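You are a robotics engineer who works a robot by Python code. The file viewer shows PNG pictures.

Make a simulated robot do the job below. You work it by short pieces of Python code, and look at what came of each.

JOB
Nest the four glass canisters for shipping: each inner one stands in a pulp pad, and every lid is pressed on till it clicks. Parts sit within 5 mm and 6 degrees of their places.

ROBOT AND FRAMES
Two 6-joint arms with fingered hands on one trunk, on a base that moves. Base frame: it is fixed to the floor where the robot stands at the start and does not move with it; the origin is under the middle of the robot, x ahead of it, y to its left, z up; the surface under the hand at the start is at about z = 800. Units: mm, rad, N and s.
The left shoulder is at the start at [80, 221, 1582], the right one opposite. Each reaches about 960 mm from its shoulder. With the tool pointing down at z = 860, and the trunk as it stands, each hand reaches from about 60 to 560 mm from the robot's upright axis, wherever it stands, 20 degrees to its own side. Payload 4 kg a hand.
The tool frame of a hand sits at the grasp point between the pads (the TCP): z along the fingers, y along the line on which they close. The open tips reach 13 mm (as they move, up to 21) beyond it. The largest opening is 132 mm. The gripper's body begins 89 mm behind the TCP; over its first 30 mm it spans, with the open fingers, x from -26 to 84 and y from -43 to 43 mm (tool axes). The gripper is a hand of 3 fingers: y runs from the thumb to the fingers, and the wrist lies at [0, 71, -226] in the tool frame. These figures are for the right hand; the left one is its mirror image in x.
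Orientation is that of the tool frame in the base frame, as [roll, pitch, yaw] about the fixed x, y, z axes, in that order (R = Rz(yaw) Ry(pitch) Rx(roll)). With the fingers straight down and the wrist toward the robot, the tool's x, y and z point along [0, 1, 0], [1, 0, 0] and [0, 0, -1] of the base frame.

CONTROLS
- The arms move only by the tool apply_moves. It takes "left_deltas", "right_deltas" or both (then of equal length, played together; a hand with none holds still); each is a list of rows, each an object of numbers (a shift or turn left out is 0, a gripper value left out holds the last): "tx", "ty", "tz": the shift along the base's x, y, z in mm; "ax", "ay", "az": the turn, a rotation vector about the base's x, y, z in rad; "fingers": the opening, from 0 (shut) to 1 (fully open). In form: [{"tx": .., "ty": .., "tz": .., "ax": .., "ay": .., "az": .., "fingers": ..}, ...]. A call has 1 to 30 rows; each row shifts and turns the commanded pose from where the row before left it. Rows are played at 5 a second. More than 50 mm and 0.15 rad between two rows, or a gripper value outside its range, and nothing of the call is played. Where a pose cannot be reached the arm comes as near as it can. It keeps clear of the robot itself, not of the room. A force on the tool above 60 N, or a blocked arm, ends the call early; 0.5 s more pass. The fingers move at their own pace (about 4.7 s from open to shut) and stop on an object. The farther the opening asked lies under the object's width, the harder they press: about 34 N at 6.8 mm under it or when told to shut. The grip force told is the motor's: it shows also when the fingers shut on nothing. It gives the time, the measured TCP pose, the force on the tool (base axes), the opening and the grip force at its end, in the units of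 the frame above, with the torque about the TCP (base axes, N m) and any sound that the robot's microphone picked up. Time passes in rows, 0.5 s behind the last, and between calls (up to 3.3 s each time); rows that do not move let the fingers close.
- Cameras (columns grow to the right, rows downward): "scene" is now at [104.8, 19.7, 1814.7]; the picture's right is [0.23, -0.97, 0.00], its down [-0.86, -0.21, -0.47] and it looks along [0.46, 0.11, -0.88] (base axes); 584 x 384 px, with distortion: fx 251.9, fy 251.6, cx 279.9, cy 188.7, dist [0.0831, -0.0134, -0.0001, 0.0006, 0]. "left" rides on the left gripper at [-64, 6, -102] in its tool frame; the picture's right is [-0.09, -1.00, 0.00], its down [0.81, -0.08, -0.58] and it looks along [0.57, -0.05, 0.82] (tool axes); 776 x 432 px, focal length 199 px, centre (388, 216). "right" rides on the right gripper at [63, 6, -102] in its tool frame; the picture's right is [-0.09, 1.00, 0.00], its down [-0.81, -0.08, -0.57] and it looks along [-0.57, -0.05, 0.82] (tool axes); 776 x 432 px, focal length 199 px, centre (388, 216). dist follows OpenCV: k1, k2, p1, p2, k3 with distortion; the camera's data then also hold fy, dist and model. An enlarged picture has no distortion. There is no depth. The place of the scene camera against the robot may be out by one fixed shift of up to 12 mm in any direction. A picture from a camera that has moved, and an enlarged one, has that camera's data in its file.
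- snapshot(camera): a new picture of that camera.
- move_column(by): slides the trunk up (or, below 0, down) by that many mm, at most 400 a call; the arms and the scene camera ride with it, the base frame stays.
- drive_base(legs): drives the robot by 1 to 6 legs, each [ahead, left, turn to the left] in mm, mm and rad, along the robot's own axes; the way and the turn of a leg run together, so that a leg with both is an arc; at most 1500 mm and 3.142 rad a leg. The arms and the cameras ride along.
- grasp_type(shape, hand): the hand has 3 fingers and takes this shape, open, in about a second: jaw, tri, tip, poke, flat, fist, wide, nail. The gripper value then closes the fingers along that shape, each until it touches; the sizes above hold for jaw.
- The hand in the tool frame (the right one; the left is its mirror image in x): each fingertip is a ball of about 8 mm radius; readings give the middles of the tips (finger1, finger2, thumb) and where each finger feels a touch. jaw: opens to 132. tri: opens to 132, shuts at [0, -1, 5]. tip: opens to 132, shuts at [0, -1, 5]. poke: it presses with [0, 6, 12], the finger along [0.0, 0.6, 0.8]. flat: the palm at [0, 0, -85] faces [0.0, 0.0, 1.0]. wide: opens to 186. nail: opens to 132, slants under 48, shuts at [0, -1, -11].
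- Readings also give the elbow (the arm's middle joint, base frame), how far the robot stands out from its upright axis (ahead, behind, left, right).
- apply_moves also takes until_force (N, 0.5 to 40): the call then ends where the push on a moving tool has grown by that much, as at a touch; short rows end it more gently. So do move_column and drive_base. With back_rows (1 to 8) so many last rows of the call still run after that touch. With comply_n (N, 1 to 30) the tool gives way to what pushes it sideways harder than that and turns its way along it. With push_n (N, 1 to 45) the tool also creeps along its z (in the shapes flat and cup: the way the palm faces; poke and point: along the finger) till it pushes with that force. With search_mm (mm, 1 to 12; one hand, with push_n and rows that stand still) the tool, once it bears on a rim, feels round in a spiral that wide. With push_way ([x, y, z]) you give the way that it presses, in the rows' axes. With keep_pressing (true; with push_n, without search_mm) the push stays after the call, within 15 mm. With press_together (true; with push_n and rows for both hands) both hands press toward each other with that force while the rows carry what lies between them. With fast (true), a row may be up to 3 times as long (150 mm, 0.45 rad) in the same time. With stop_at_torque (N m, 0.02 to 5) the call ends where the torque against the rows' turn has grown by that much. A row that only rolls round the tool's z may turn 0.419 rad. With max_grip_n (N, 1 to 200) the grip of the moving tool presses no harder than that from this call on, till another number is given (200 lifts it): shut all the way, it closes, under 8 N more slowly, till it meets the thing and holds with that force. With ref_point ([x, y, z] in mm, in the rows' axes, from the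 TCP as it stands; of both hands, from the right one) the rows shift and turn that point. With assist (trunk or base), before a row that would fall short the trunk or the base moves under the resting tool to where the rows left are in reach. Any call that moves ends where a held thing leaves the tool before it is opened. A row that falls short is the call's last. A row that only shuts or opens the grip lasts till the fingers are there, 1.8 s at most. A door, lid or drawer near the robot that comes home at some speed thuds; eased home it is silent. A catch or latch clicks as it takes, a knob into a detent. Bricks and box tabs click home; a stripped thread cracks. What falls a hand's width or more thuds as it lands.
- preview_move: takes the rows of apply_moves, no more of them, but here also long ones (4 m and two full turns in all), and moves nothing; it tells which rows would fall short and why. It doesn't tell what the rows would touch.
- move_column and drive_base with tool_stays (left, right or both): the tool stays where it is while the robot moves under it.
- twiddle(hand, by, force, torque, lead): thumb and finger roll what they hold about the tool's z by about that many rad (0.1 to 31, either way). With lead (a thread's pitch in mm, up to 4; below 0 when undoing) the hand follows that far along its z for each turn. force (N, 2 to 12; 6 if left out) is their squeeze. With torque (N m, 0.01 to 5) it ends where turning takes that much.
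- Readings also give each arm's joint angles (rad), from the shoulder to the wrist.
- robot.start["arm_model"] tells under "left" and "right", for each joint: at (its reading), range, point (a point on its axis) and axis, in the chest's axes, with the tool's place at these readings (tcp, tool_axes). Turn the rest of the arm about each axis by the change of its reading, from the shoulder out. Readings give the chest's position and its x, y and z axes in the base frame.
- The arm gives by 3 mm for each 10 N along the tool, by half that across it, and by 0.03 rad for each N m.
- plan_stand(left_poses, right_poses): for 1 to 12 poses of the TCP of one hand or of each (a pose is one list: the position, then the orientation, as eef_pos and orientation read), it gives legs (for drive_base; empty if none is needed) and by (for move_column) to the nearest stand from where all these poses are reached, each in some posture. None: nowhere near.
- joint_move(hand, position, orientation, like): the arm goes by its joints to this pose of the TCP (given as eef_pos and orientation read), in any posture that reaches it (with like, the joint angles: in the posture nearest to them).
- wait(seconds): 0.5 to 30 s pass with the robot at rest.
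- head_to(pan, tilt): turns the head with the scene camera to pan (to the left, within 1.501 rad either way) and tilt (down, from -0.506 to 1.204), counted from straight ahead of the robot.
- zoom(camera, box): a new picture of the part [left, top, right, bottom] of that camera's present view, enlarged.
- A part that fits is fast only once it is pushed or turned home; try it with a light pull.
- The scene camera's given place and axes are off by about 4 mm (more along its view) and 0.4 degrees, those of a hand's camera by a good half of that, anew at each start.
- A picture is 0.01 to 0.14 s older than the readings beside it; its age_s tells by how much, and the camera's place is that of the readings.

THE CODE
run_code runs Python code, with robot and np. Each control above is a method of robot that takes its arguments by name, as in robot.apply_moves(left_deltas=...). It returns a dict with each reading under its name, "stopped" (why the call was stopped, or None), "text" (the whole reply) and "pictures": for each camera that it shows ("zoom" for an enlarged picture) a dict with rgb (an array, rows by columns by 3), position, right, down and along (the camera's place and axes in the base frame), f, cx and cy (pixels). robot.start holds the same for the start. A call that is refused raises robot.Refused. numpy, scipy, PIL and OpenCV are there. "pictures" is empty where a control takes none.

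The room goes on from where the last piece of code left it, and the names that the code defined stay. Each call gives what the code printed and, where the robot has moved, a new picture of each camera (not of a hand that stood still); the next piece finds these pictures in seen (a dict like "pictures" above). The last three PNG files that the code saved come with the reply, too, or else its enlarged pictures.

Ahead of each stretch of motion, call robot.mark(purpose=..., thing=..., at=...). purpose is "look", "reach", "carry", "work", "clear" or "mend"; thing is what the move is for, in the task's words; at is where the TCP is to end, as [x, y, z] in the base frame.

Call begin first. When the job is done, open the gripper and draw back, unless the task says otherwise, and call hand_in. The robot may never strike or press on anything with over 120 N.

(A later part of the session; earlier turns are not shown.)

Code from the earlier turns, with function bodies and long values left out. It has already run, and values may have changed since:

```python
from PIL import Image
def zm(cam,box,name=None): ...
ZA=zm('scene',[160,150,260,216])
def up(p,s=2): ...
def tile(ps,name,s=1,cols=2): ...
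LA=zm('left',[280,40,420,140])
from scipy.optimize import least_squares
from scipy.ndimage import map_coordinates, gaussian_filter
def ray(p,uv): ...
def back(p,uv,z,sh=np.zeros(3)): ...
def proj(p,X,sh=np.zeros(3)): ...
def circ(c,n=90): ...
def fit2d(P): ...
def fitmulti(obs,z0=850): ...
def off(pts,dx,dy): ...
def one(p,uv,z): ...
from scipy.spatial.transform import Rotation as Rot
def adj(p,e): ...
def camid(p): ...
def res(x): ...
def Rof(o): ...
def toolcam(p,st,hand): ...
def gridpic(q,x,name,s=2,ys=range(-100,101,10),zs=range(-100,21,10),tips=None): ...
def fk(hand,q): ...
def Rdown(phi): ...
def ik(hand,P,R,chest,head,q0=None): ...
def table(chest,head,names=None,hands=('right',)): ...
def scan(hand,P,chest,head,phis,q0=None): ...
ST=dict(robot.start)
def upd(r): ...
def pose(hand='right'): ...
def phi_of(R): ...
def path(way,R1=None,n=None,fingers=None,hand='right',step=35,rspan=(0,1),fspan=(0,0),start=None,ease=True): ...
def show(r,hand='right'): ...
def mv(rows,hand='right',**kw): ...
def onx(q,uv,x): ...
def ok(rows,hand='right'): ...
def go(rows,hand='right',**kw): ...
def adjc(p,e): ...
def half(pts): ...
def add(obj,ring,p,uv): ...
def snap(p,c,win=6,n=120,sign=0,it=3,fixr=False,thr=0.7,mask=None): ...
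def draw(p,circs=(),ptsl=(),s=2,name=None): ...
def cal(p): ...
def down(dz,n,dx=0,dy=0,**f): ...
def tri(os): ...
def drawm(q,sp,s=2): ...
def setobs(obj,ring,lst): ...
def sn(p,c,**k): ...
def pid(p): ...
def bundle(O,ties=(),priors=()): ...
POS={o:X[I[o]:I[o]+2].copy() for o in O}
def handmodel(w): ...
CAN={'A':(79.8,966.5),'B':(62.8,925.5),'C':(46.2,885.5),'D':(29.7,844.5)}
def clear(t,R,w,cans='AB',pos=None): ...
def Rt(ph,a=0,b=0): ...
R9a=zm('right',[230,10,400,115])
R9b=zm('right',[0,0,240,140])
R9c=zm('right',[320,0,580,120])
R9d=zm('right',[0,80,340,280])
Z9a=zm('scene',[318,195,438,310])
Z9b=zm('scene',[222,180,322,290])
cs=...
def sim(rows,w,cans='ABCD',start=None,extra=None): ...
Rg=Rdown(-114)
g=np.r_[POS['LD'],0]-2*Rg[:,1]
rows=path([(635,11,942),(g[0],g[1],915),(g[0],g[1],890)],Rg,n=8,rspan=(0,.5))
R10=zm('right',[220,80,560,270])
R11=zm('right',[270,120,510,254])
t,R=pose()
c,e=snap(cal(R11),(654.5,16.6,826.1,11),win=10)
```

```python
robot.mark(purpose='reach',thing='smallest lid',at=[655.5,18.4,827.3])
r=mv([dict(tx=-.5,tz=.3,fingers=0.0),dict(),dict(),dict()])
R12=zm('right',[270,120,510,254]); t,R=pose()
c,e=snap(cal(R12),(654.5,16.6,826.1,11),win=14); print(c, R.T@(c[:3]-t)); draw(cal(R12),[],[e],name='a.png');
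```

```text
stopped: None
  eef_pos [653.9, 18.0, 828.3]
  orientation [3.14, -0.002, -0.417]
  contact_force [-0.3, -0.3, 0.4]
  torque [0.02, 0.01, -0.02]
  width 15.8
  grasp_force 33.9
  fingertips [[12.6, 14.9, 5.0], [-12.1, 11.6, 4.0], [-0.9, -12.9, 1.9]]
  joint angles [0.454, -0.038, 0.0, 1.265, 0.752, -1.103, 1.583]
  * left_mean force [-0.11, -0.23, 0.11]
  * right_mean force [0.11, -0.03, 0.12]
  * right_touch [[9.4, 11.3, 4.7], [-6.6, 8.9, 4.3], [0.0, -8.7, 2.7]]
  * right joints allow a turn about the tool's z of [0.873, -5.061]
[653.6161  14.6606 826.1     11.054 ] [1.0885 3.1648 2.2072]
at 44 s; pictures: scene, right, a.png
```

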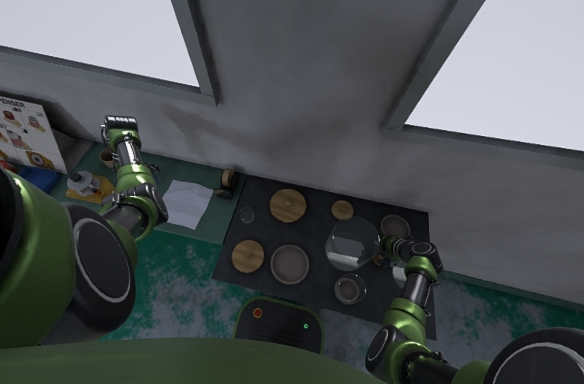

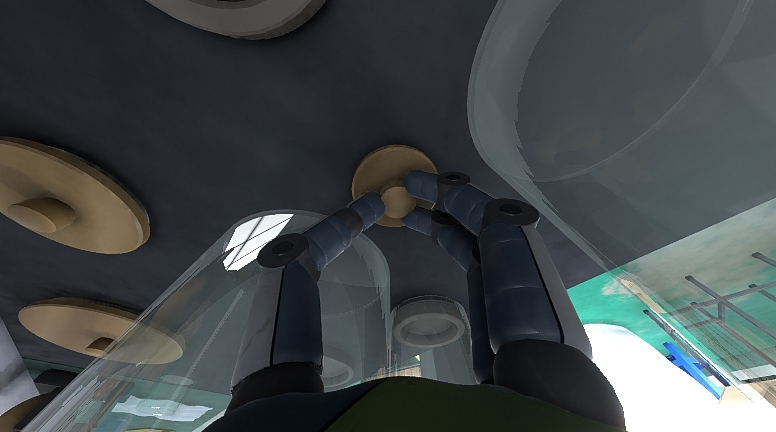

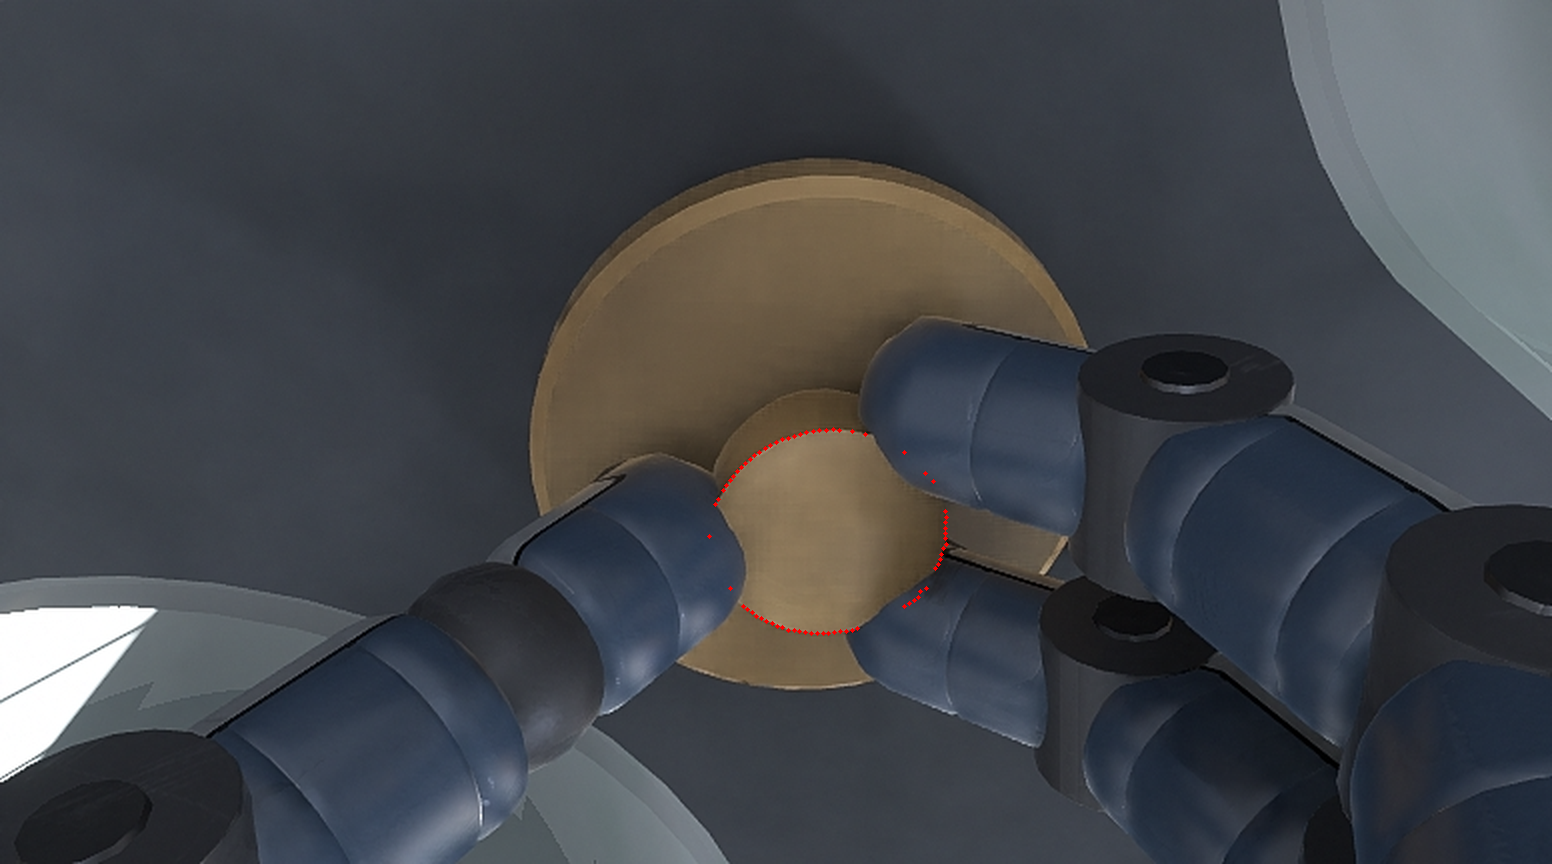

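```python
def ring(r,z,c=(0,2.5),n=24,rad=1): a=np.linspace(0,2*np.pi,n,endpoint=False); return np.c_[c[0]+(r-rad)*np.cos(a),c[1]+(r-rad)*np.sin(a),np.full(n,z),np.full(n,rad)]
t,R=pose()
Rg=Rdown(-85); g=np.r_[POS['D'],0]-Rg@[0.5,3,0]
rows=path([(t[0],t[1],900),(t[0]-1,t[1]+1,965),(640,60,1010),(595,210,1015),(535,430,975),(g[0],g[1],940)],Rg,n=22,rspan=(.3,1))
print(sim(rows,16,extra=ring(30,27)))
robot.mark(purpose='carry',thing='smallest lid',at=[float(g[0]),float(g[1]),866])
r=go(rows)
if r and not r['stopped']:
    r=upd(robot.move_column(by=-50)); show(r); print(ST['chest position'])
    R13=zm('right',[270,100,510,244]); draw(R13,name='a.png')
```

```text
{'A': (2.1, 'load', 6), 'B': (6.5, 'f2', 0), 'C': (109.2, 'load', 3), 'D': (67.5, 'load', 21)}
stopped: None
  eef_pos [501.5, 551.0, 939.5]
  orientation [-3.139, 0.005, 0.085]
  contact_force [-0.2, 0.1, 0.0]
  torque [0.0, -0.02, 0.0]
  width 15.7
  grasp_force 34.9
  fingertips [[12.6, 15.1, 3.7], [-12.1, 11.6, 4.0], [-0.9, -12.9, 1.9]]
  joint angles [-0.803, 0.487, 0.0, 0.899, 0.447, -0.796, 2.429]
  * right_touch [[9.5, 11.4, 3.4], [-6.7, 9.0, 3.7], [0.5, -8.0, 3.6]]
  * right joints allow a turn about the tool's z of [0.349, -0.873]
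stopped: None
  eef_pos [502.4, 551.3, 889.7]
  orientation [-3.139, 0.005, 0.085]
  contact_force [-0.4, 0.0, -1.1]
  torque [0.01, -0.03, 0.02]
  width 15.7
  grasp_force 34.2
  fingertips [[12.6, 15.1, 3.7], [-12.1, 11.6, 4.0], [-0.9, -12.9, 1.9]]
  joint angles [-0.801, 0.487, 0.0, 0.899, 0.447, -0.798, 2.428]
  * right_touch [[8.5, 11.0, 4.4], [-7.8, 8.4, 3.8], [-0.2, -9.2, 3.6]]
[142.1, 166.0, 1532.4]
at 51 s; pictures: scene, right, left, a.png
```

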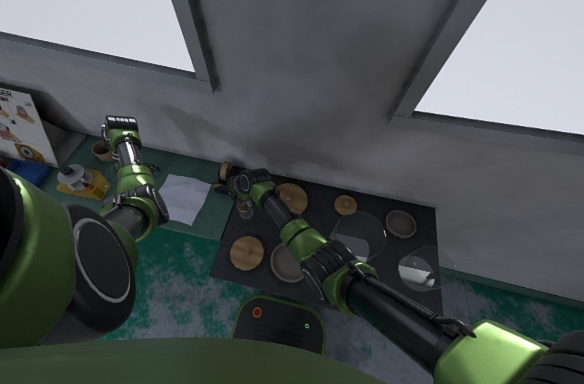

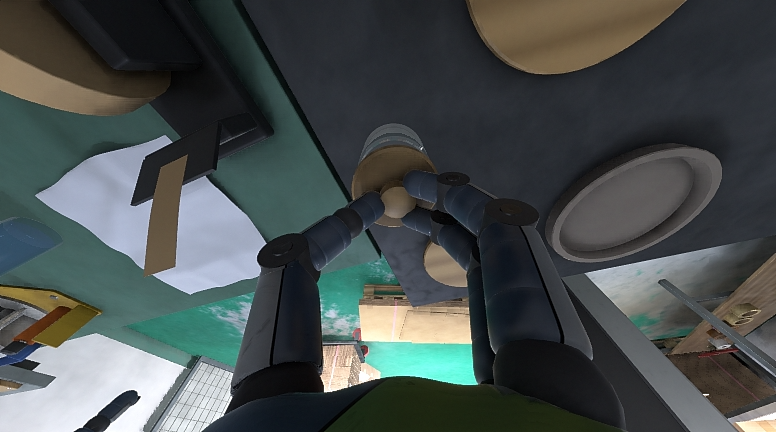

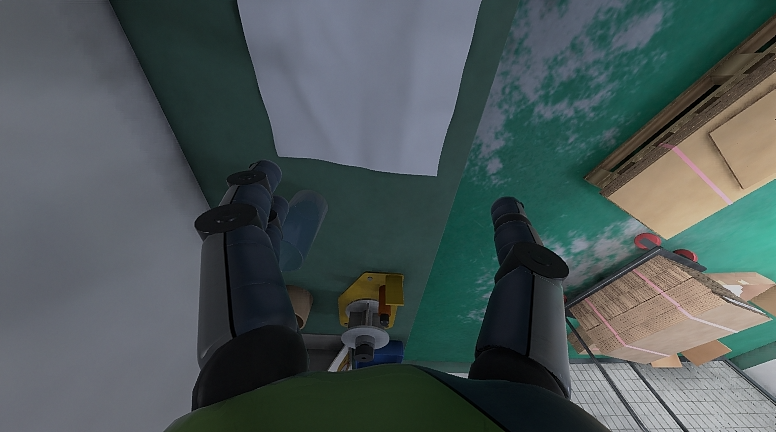

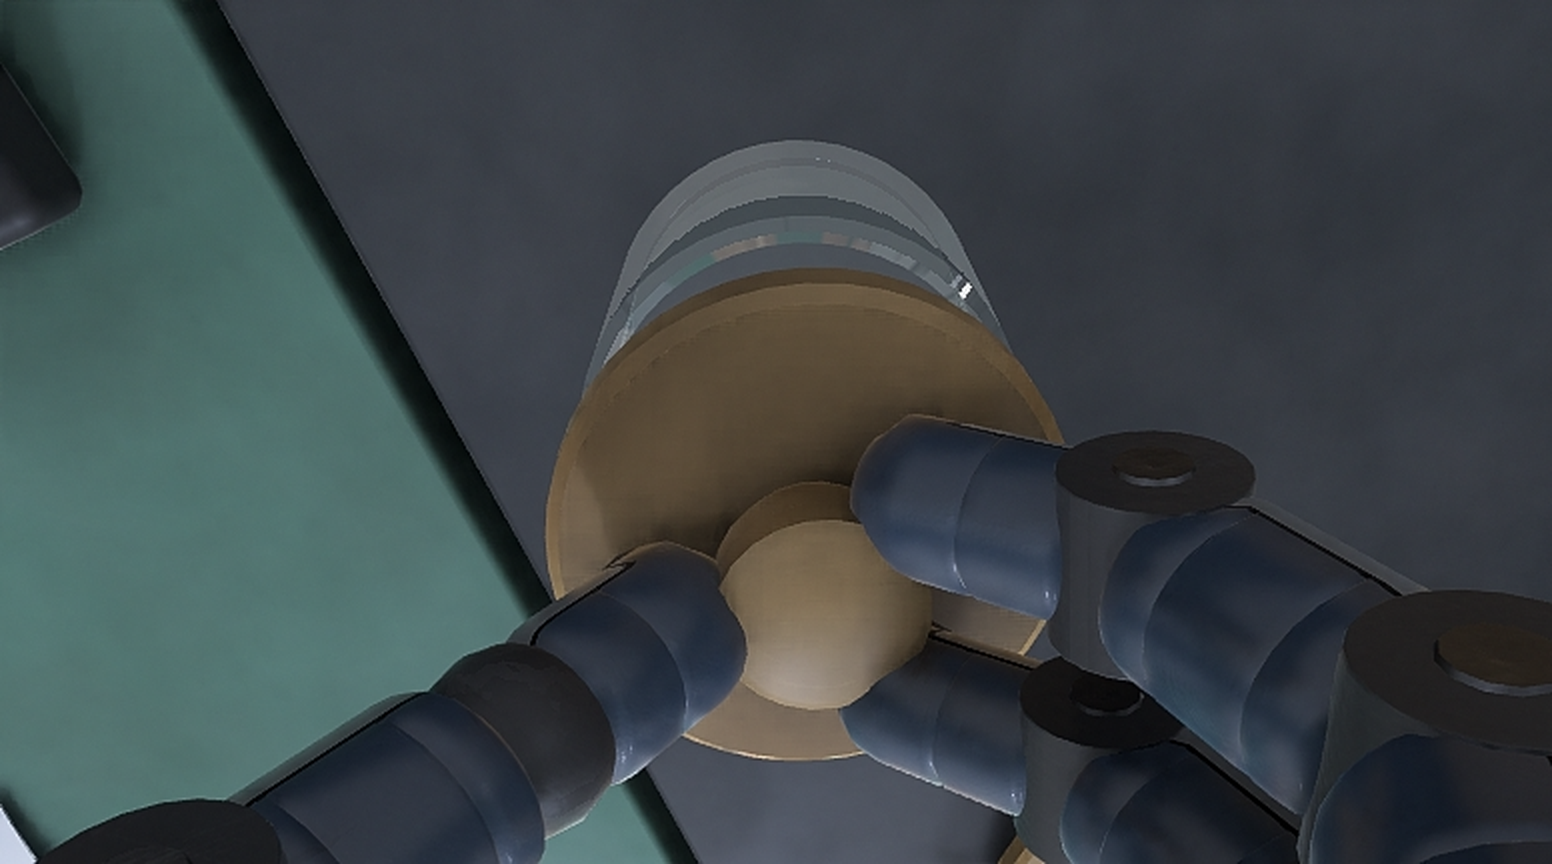

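```python
def ringfit(p,pts,cxy,z0):
    s=least_squares(lambda x: np.linalg.norm(back(p,pts,x[0])[:,:2]-cxy,axis=1)-x[1],[z0,20]); return s.x.round(2)
pc=cal(R11); cxy=np.array([654.36,17.0])
print('chamfer out',ringfit(pc,half([(820,181),(528,440),(810,686),(640,636),(1062,540)]),cxy,812))
print('top in',ringfit(pc,half([(820,203),(543,440),(810,684.5)]),cxy,813))
print('low',[ (z,(np.linalg.norm(back(pc,half([(820,163),(700,188),(950,192)]),z)[:,:2]-cxy,axis=1)).round(2)) for z in(805,806,807,808)])
print('foot',[ (z,(np.linalg.norm(back(pc,half([(815,392),(745,415),(885,415)]),z)[:,:2]-cxy,axis=1)).round(2)) for z in(812,813,814)])
def posefit(p,c0,rings,n0=(0,0),wins=(10,5,3,2,1.5),zprior=None,free_tilt=True,occl=True,w=16):
    """rings: (r,h,part) part: 'all' or 'near' or 'far'; returns centre, axis"""
    g=gaussian_filter(p['rgb'].astype(float),(0.7,0.7,0)); H,W=g.shape[:2]
    x=np.r_[c0,n0].astype(float)
    v=p['position'][:2]-x[:2]; a0=np.arctan2(v[1],v[0]); L=[];Ln=[]
    for rr,h,part in rings:
        a=np.linspace(-np.pi,np.pi,int(40+rr*2.5),endpoint=False); lim=np.arccos(min(1,rr/np.linalg.norm(v)))
        if part=='near': a=a[np.abs(a)<lim*.7]
        if part=='far': a=a[np.abs(a)>lim]
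        L.append(np.c_[rr*np.cos(a+a0),rr*np.sin(a+a0),np.full(len(a),h)]); Ln.append(np.c_[-np.sin(a+a0),np.cos(a+a0),0*a])
    L=np.concatenate(L); Ln=np.concatenate(Ln)
    W3=lambda x,L: L@Rot.from_rotvec([x[3],x[4],0]).as_matrix().T+x[:3]
    vis=np.ones(len(L),bool)
    if occl:
        t,R=pose(); sp,nm=handmodel(w); sp=sp[[k[0] in 'ft' for k in nm]]; C=sp[:,:3]@R.T+t-p['position']
        d=W3(x,L)-p['position']; d/=np.linalg.norm(d,axis=1)[:,None]
        vis=(np.linalg.norm(np.cross(d[:,None],C[None]),axis=2)>sp[:,3][None]+1.5).all(1)
    for wn in wins:
        uv=proj(p,W3(x,L)); T=proj(p,W3(x,L+.1*Ln))-uv; N=np.c_[T[:,1],-T[:,0]]; N/=np.linalg.norm(N,axis=1)[:,None]
        s=np.arange(-wn,wn+.01,.25); Q=uv[:,None]+s[None,:,None]*N[:,None]
        val=np.stack([map_coordinates(g[...,j],[Q[...,1],Q[...,0]],order=1,mode='nearest') for j in range(3)],-1)
        d=np.linalg.norm(np.gradient(gaussian_filter(val,(0,1.5,0)),.25,axis=1),axis=2)/1.73
        j=d.argmax(1); good=vis&(d.max(1)>1.0)&(j>0)&(j<len(s)-1)&(uv[:,0]>3)&(uv[:,0]<W-4)&(uv[:,1]>3)&(uv[:,1]<H-4)
        e=Q[np.arange(len(L)),j]
        def f(y):
            o=list(((proj(p,W3(y,L[good]))-e[good])*N[good]).sum(1))
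            return np.r_[o,[ (y[2]-zprior)*30]*20 if zprior is not None else [],[] if free_tilt else list((y[3:]-n0)*3000)*20]
        sol=least_squares(f,x,loss='cauchy',f_scale=max(.5,wn/4),x_scale=[1,1,1,.02,.02]); x=sol.x
    inl=np.abs(sol.fun[:good.sum()])<.8
    ax=Rot.from_rotvec([x[3],x[4],0]).as_matrix()[:,2]
    return x[:3],ax,e[good][inl],proj(p,W3(x,L)),(int(inl.sum()),int(vis.sum()))
```

```text
chamfer out [811.54  28.9 ]
top in [813.3   27.39]
low [(805, array([28.67, 28.5 , 29.03])), (806, array([28.95, 28.76, 29.24])), (807, array([29.22, 29.01, 29.45])), (808, array([29.5 , 29.27, 29.66]))]
foot [(812, array([8.38, 8.91, 9.4 ])), (813, array([8.85, 9.23, 9.64])), (814, array([9.32, 9.57, 9.89]))]
at 51 s; pictures: none, as the robot has not moved
```

```python
def lidrings(R): return [(10.95,0,'all'),(R,-14.5,'far'),(R,-20,'near')]
def lidfit(p,Rl,c0=None,n0=(0,0),name='a.png',**k):
    t,R=pose()
    if c0 is None: c0=t+R@[.8,3,1.5]
    c,ax,e,m,n=posefit(cal(p),c0,lidrings(Rl),n0=n0,**k)
    k.pop('wins',None)
    c,ax,e,m,n=posefit(cal(p),c,lidrings(Rl)+[(Rl,-14.5,'near')],n0=(-ax[1],ax[0]),wins=(2.5,1.5,1.5),**k)
    print('knob top',c.round(2),'tool',(R.T@(c-t)).round(2),'axis',ax.round(4),'tilt deg',np.degrees(np.arccos(ax[2])).round(2),'plug bottom',(c-26*ax).round(2),n)
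    if name: draw(p,[],[m,e],name=name)
    return c,ax
c,ax=lidfit(R13,28.9)
pc=cal(R13)
for z in(843,844,845):
    print(z,'outer low',one(pc,half([(805,195),(720,213),(660,255),(622,300),(890,211),(945,250),(985,305)]),z-4),'inner',one(pc,half([(805,243),(715,263),(660,305),(900,262),(960,304)]),z-.3))
print('base',one(pc,half([(798,140),(720,159),(665,200),(880,160),(935,208)]),801.3))
print(POS['D'])
```

```text
knob top [505.07 546.43 893.17] tool [ 2.23  5.07 -3.49] axis [ 0.0132 -0.048   0.9988] tilt deg 2.85 plug bottom [504.73 547.68 867.2 ] (109, 120)
843 outer low (array([505.5, 547.3, 839. ,  27.5]), np.float64(0.13)) inner (array([500.7, 546.6, 842.7,  27.5]), np.float64(0.1))
844 outer low (array([505.9, 547.3, 840. ,  27.3]), np.float64(0.13)) inner (array([501.2, 546.7, 843.7,  27.4]), np.float64(0.1))
845 outer low (array([506.3, 547.4, 841. ,  27.1]), np.float64(0.12)) inner (array([501.6, 546.7, 844.7,  27.2]), np.float64(0.1))
base (array([504. , 547.4, 801.3,  28.3]), np.float64(0.06))
[502.484  547.7617]
at 51 s; pictures: a.png
```

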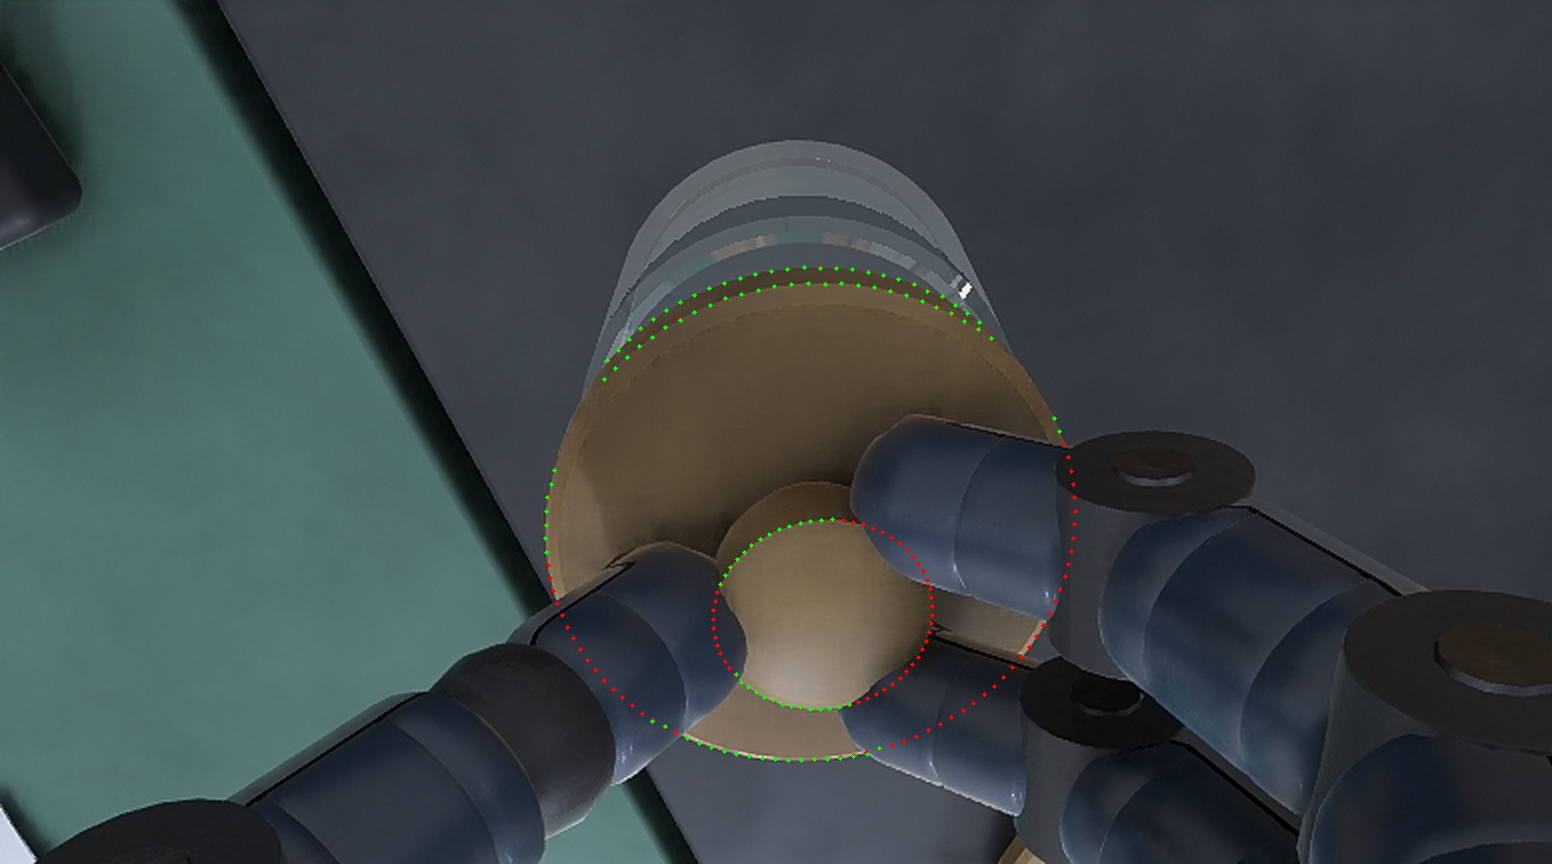

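```python
def level_rows(c,ax,target,dz,n,h=26):
    """rows that level the held thing about its bottom, bring that over target and sink dz"""
    t,R=pose(); b=c-h*ax; rv=np.cross(ax,[0,0,1.]); Rm=Rot.from_rotvec(rv).as_matrix()
    t1=np.r_[target[0],target[1],b[2]+dz]+Rm@(t-b); d=(t1-t)/n; rv=rv/n
    return [dict(tx=float(d[0]),ty=float(d[1]),tz=float(d[2]),ax=float(rv[0]),ay=float(rv[1])) for _ in range(n)]
print(toolcam(R13,ST,'right')['position'])
robot.mark(purpose='carry',thing='smallest lid',at=[501.5,552,866])
r=go(level_rows(c,ax,(503.8,547.2),-18,4)+down(-14,10),until_force=4)
R14=zm('right',[290,110,490,235]); c,ax=lidfit(R14,28.9,c0=np.r_[503.8,547.2,pose()[0][2]+2])
```

```text
[  63.7324    5.4062 -103.7343]
stopped: stopped in row 10 (right hand): the force on the tool changed by as much as was asked; the commanded pose now lies on the row's line, as far along as the tool got
  eef_pos [501.1, 552.4, 867.4]
  orientation [3.094, -0.006, 0.083]
  contact_force [0.2, -0.7, 1.1]
  torque [0.04, -0.01, -0.02]
  width 15.7
  grasp_force 34.1
  fingertips [[12.6, 15.1, 3.7], [-12.1, 11.6, 4.0], [-0.9, -12.9, 1.9]]
  joint angles [-0.819, 0.562, 0.0, 0.71, 0.429, -0.721, 2.416]
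  * right_touch [[9.4, 11.2, 3.8], [-7.0, 9.5, 3.7], [-0.2, -7.9, 3.8]]
  * right joints allow a turn about the tool's z of [0.349, -0.524]
  * stopped in row 10 (right hand) the force on the tool changed by as much as was asked; the commanded pose now lies on the row's line, as far along as the tool got
knob top [502.89 547.7  866.52] tool [1.39 4.78 1.11] axis [0.012  0.0196 0.9997] tilt deg 1.32 plug bottom [502.58 547.19 840.53] (63, 119)
at 53 s; pictures: scene, right, a.png
```

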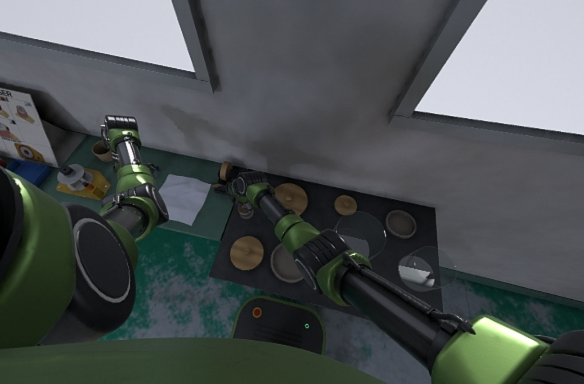

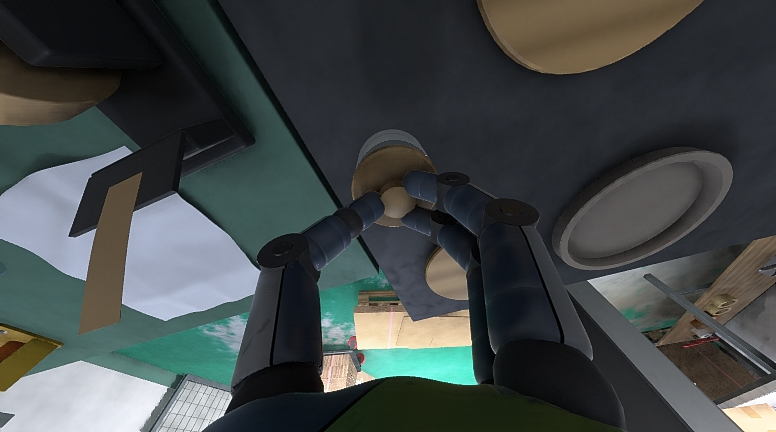

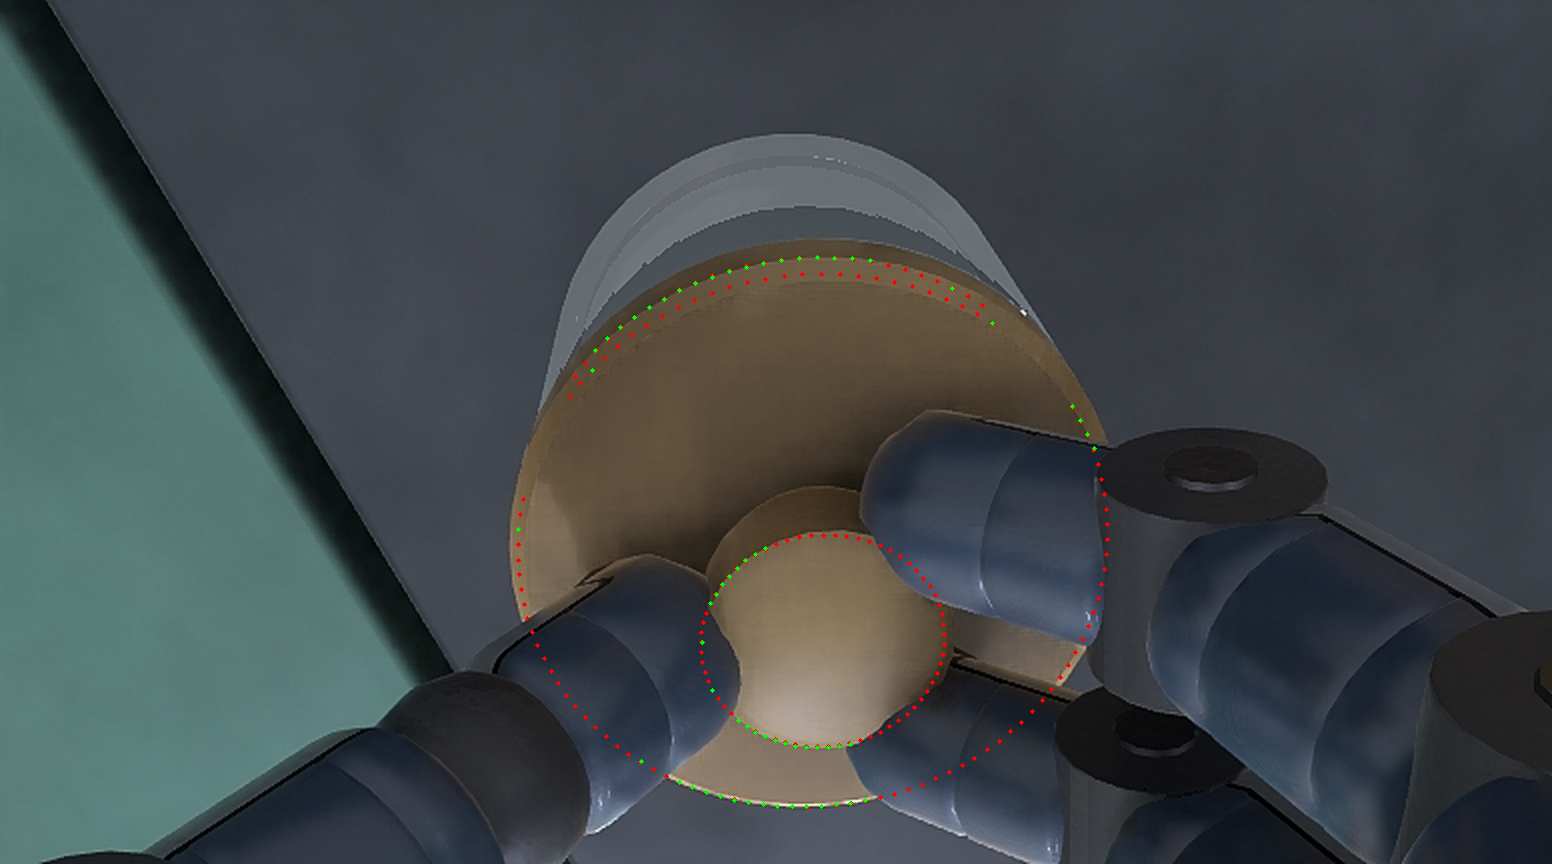

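```python
def lidfit(p,Rl,c0=None,n0=(0,0),name='a.png',**k):
    t,R=pose(); pc=cal(p)
    if c0 is None: c0=t+R@[1,4,-1]
    v=pc['position']-c0; v/=v[2]; best=None
    for dz in(-3,0,3):
      for dx in(-1.5,0,1.5):
        c,ax,e,m,n=posefit(pc,c0+dz*v+dx*R[:,0],lidrings(Rl),n0=n0,**k)
        res_=posefit(pc,c,lidrings(Rl)+[(Rl,-14.5,'near')],n0=(-ax[1],ax[0]),wins=(2.5,1.5,1.5),**k)
        if best is None or res_[4][0]>best[4][0]: best=res_
    c,ax,e,m,n=best
    print('knob top',c.round(2),'tool',(R.T@(c-t)).round(2),'axis',ax.round(4),'tilt deg',np.degrees(np.arccos(ax[2])).round(2),'plug bottom',(c-26*ax).round(2),n)
    if name: draw(p,[],[m,e],name=name)
    return c,ax
def fixr(p,uv,z,r,c0):
    P=back(p,uv,z)[:,:2]; s=least_squares(lambda x: np.linalg.norm(P-x,axis=1)-r,c0); return s.x.round(2),np.std(s.fun).round(2)
c,ax=lidfit(R14,28.9)
b=half([(795,133),(700,152),(620,205),(572,270),(890,150),(960,205)])
print(one(cal(R14),b,801.3),fixr(cal(R14),b,801.3,28.5,POS['D']))
zm('scene',[222,180,272,230],'b.png');
```

```text
knob top [505.27 547.57 870.36] tool [ 3.77  5.29 -2.69] axis [-0.0054  0.007   1.    ] tilt deg 0.51 plug bottom [505.41 547.39 844.36] (108, 119)
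(array([503.2, 546.8, 801.3,  30.2]), np.float64(0.18)) (array([505.22, 547.07]), np.float64(0.38))
at 53 s; pictures: a.png, b.png
```

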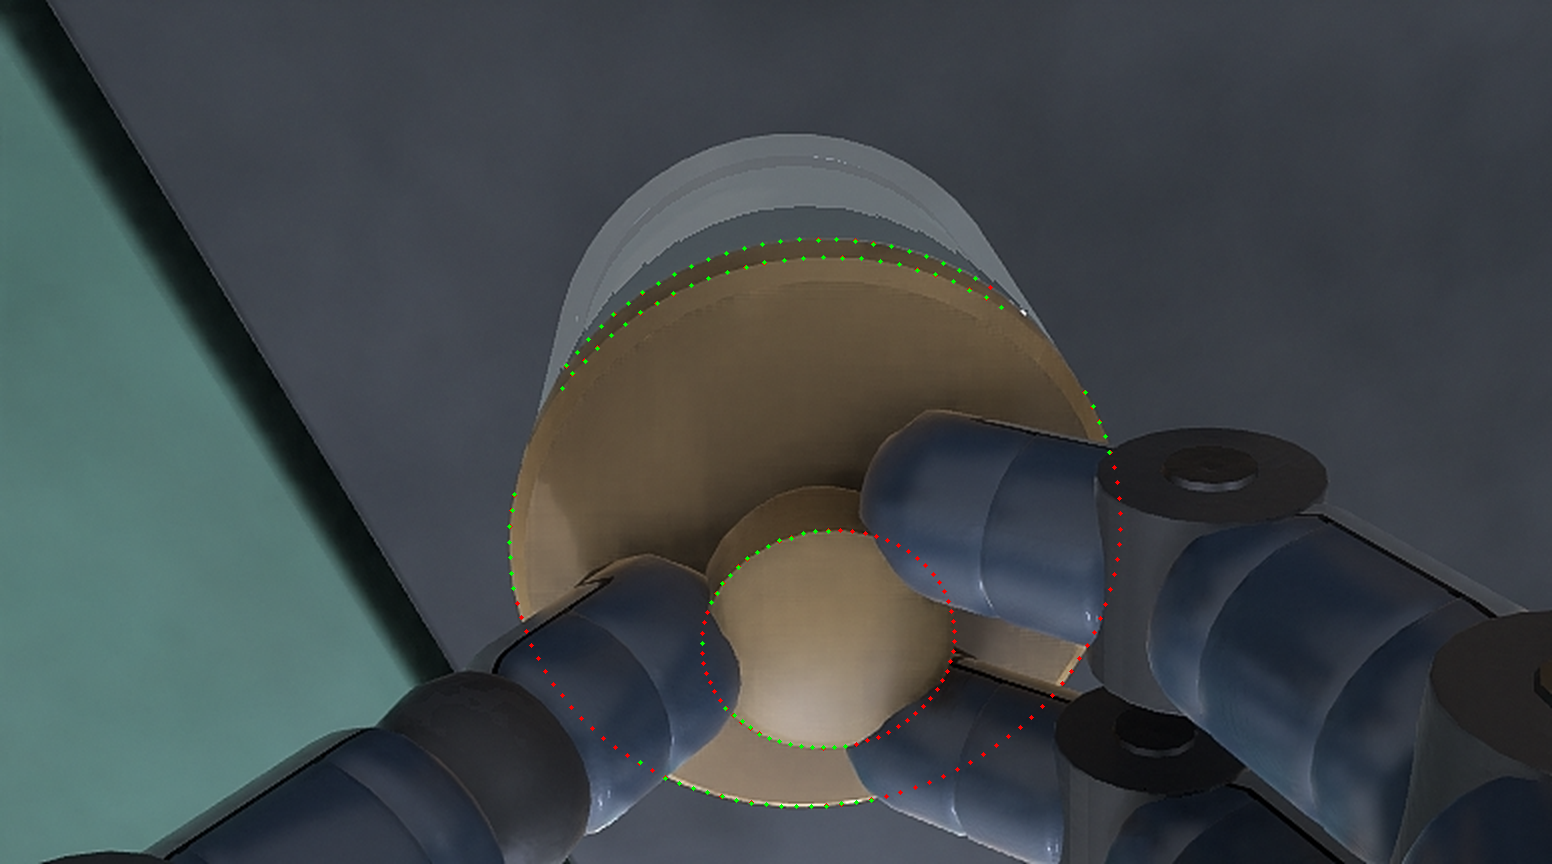

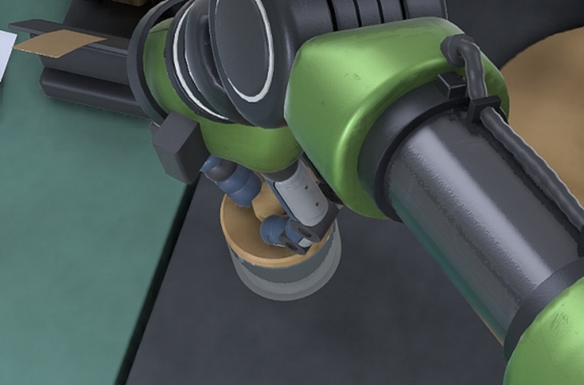

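```python
robot.mark(purpose='work',thing='smallest lid',at=[501,552.4,861])
r=go(down(-17,12),until_force=28)
R15=zm('right',[290,110,490,235]); c,ax=lidfit(R15,28.9)
zm('scene',[222,180,272,230],'b.png');
```

```text
stopped: stopped in row 12 (right hand): the force on the tool changed by as much as was asked; the commanded pose now lies on the row's line, as far along as the tool got
  eef_pos [503.4, 557.6, 866.9]
  orientation [3.093, -0.01, 0.083]
  contact_force [1.2, 1.3, 3.8]
  torque [-0.02, -0.06, -0.03]
  width 17.0
  grasp_force 34.2
  fingertips [[12.6, 15.1, 3.7], [-12.3, 12.2, 3.8], [-0.4, -12.4, 1.1]]
  joint angles [-0.82, 0.59, 0.0, 0.658, 0.436, -0.696, 2.403]
  * right_touch [[9.3, 12.4, 5.0], [-8.0, 9.9, 3.9], [0.1, -7.1, 2.9]]
  * right joints allow a turn about the tool's z of [0.349, -0.349]
  * heard snap
  * stopped in row 12 (right hand) the force on the tool changed by as much as was asked; the commanded pose now lies on the row's line, as far along as the tool got
knob top [505.07 553.03 869.35] tool [ 1.31  4.81 -2.2 ] axis [-0.0031 -0.0021  1.    ] tilt deg 0.22 plug bottom [505.15 553.08 843.35] (109, 119)
at 56 s; pictures: scene, right, a.png, b.png
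```

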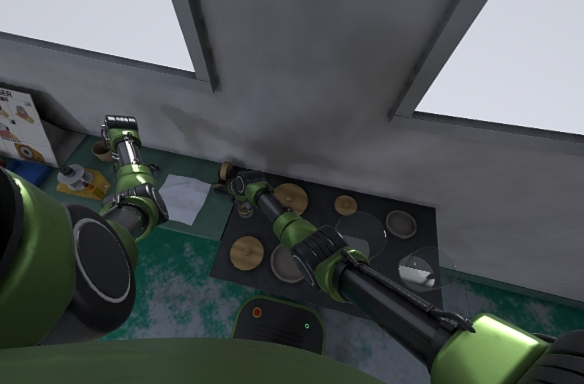

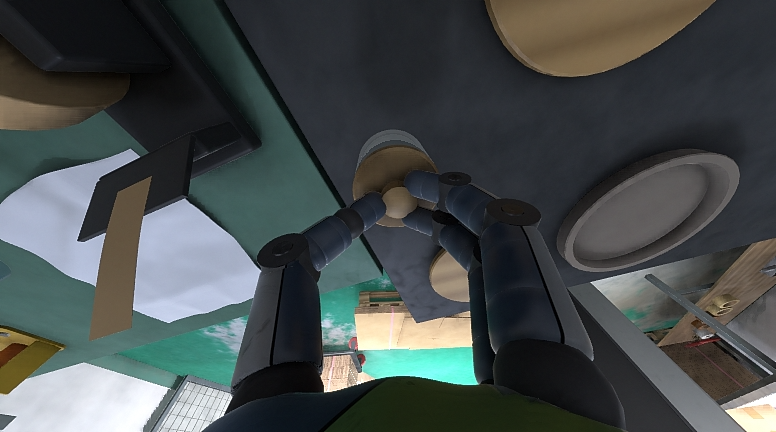

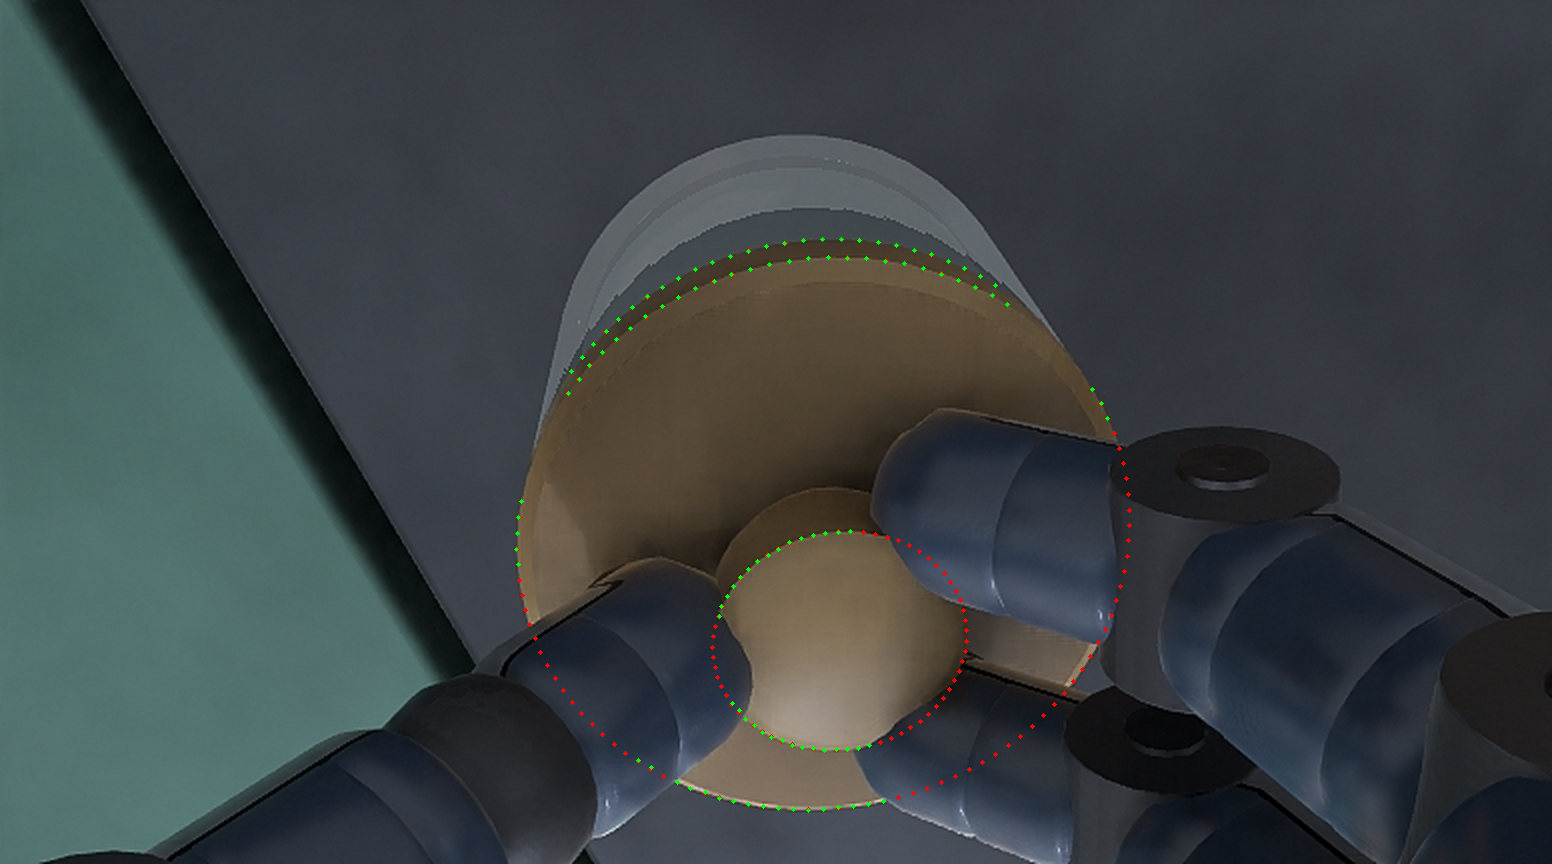

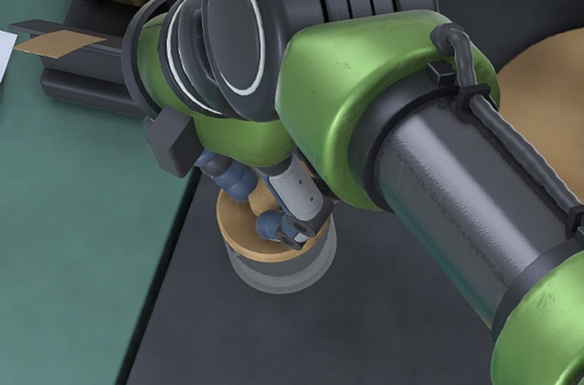

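```python
Z15=zm('scene',[226,196,266,224]); pz=cal(Z15); print(pz['f'])
cx_,cy_=c[0],c[1]
d1=draw(pz,[(cx_,cy_,c[2]-14.5,28.9),(cx_,cy_,c[2]-20,28.9),(cx_,cy_,801,29),(cx_,cy_,843.5,29.5)],s=2)
tile([d1,draw(pz,s=2)],'a.png'); Image.open('a.png').resize((1752,578)).save('a.png')
def crop(p,box,s): 
    q=dict(p); q['rgb']=p['rgb'][box[1]:box[3],box[0]:box[2]]; q['cx']=p['cx']-box[0]; q['cy']=p['cy']-box[1]; return q
tile([draw(crop(cal(ZA),(40,190,180,320),1),[(*POS['D'],843.1,29.7),(*POS['D'],801,29.3)],s=5),draw(crop(cal(Z9b),(150,70,260,180),1),[(*POS['D'],843.1,29.7),(*POS['D'],801,29.3)],s=6)],'b.png')
draw(cal(LA),[(*POS['D'],843.1,29.7),(*POS['D'],801,29.3)],name='c.png');
```

```text
3459.0
at 56 s; pictures: a.png, b.png, c.png
```

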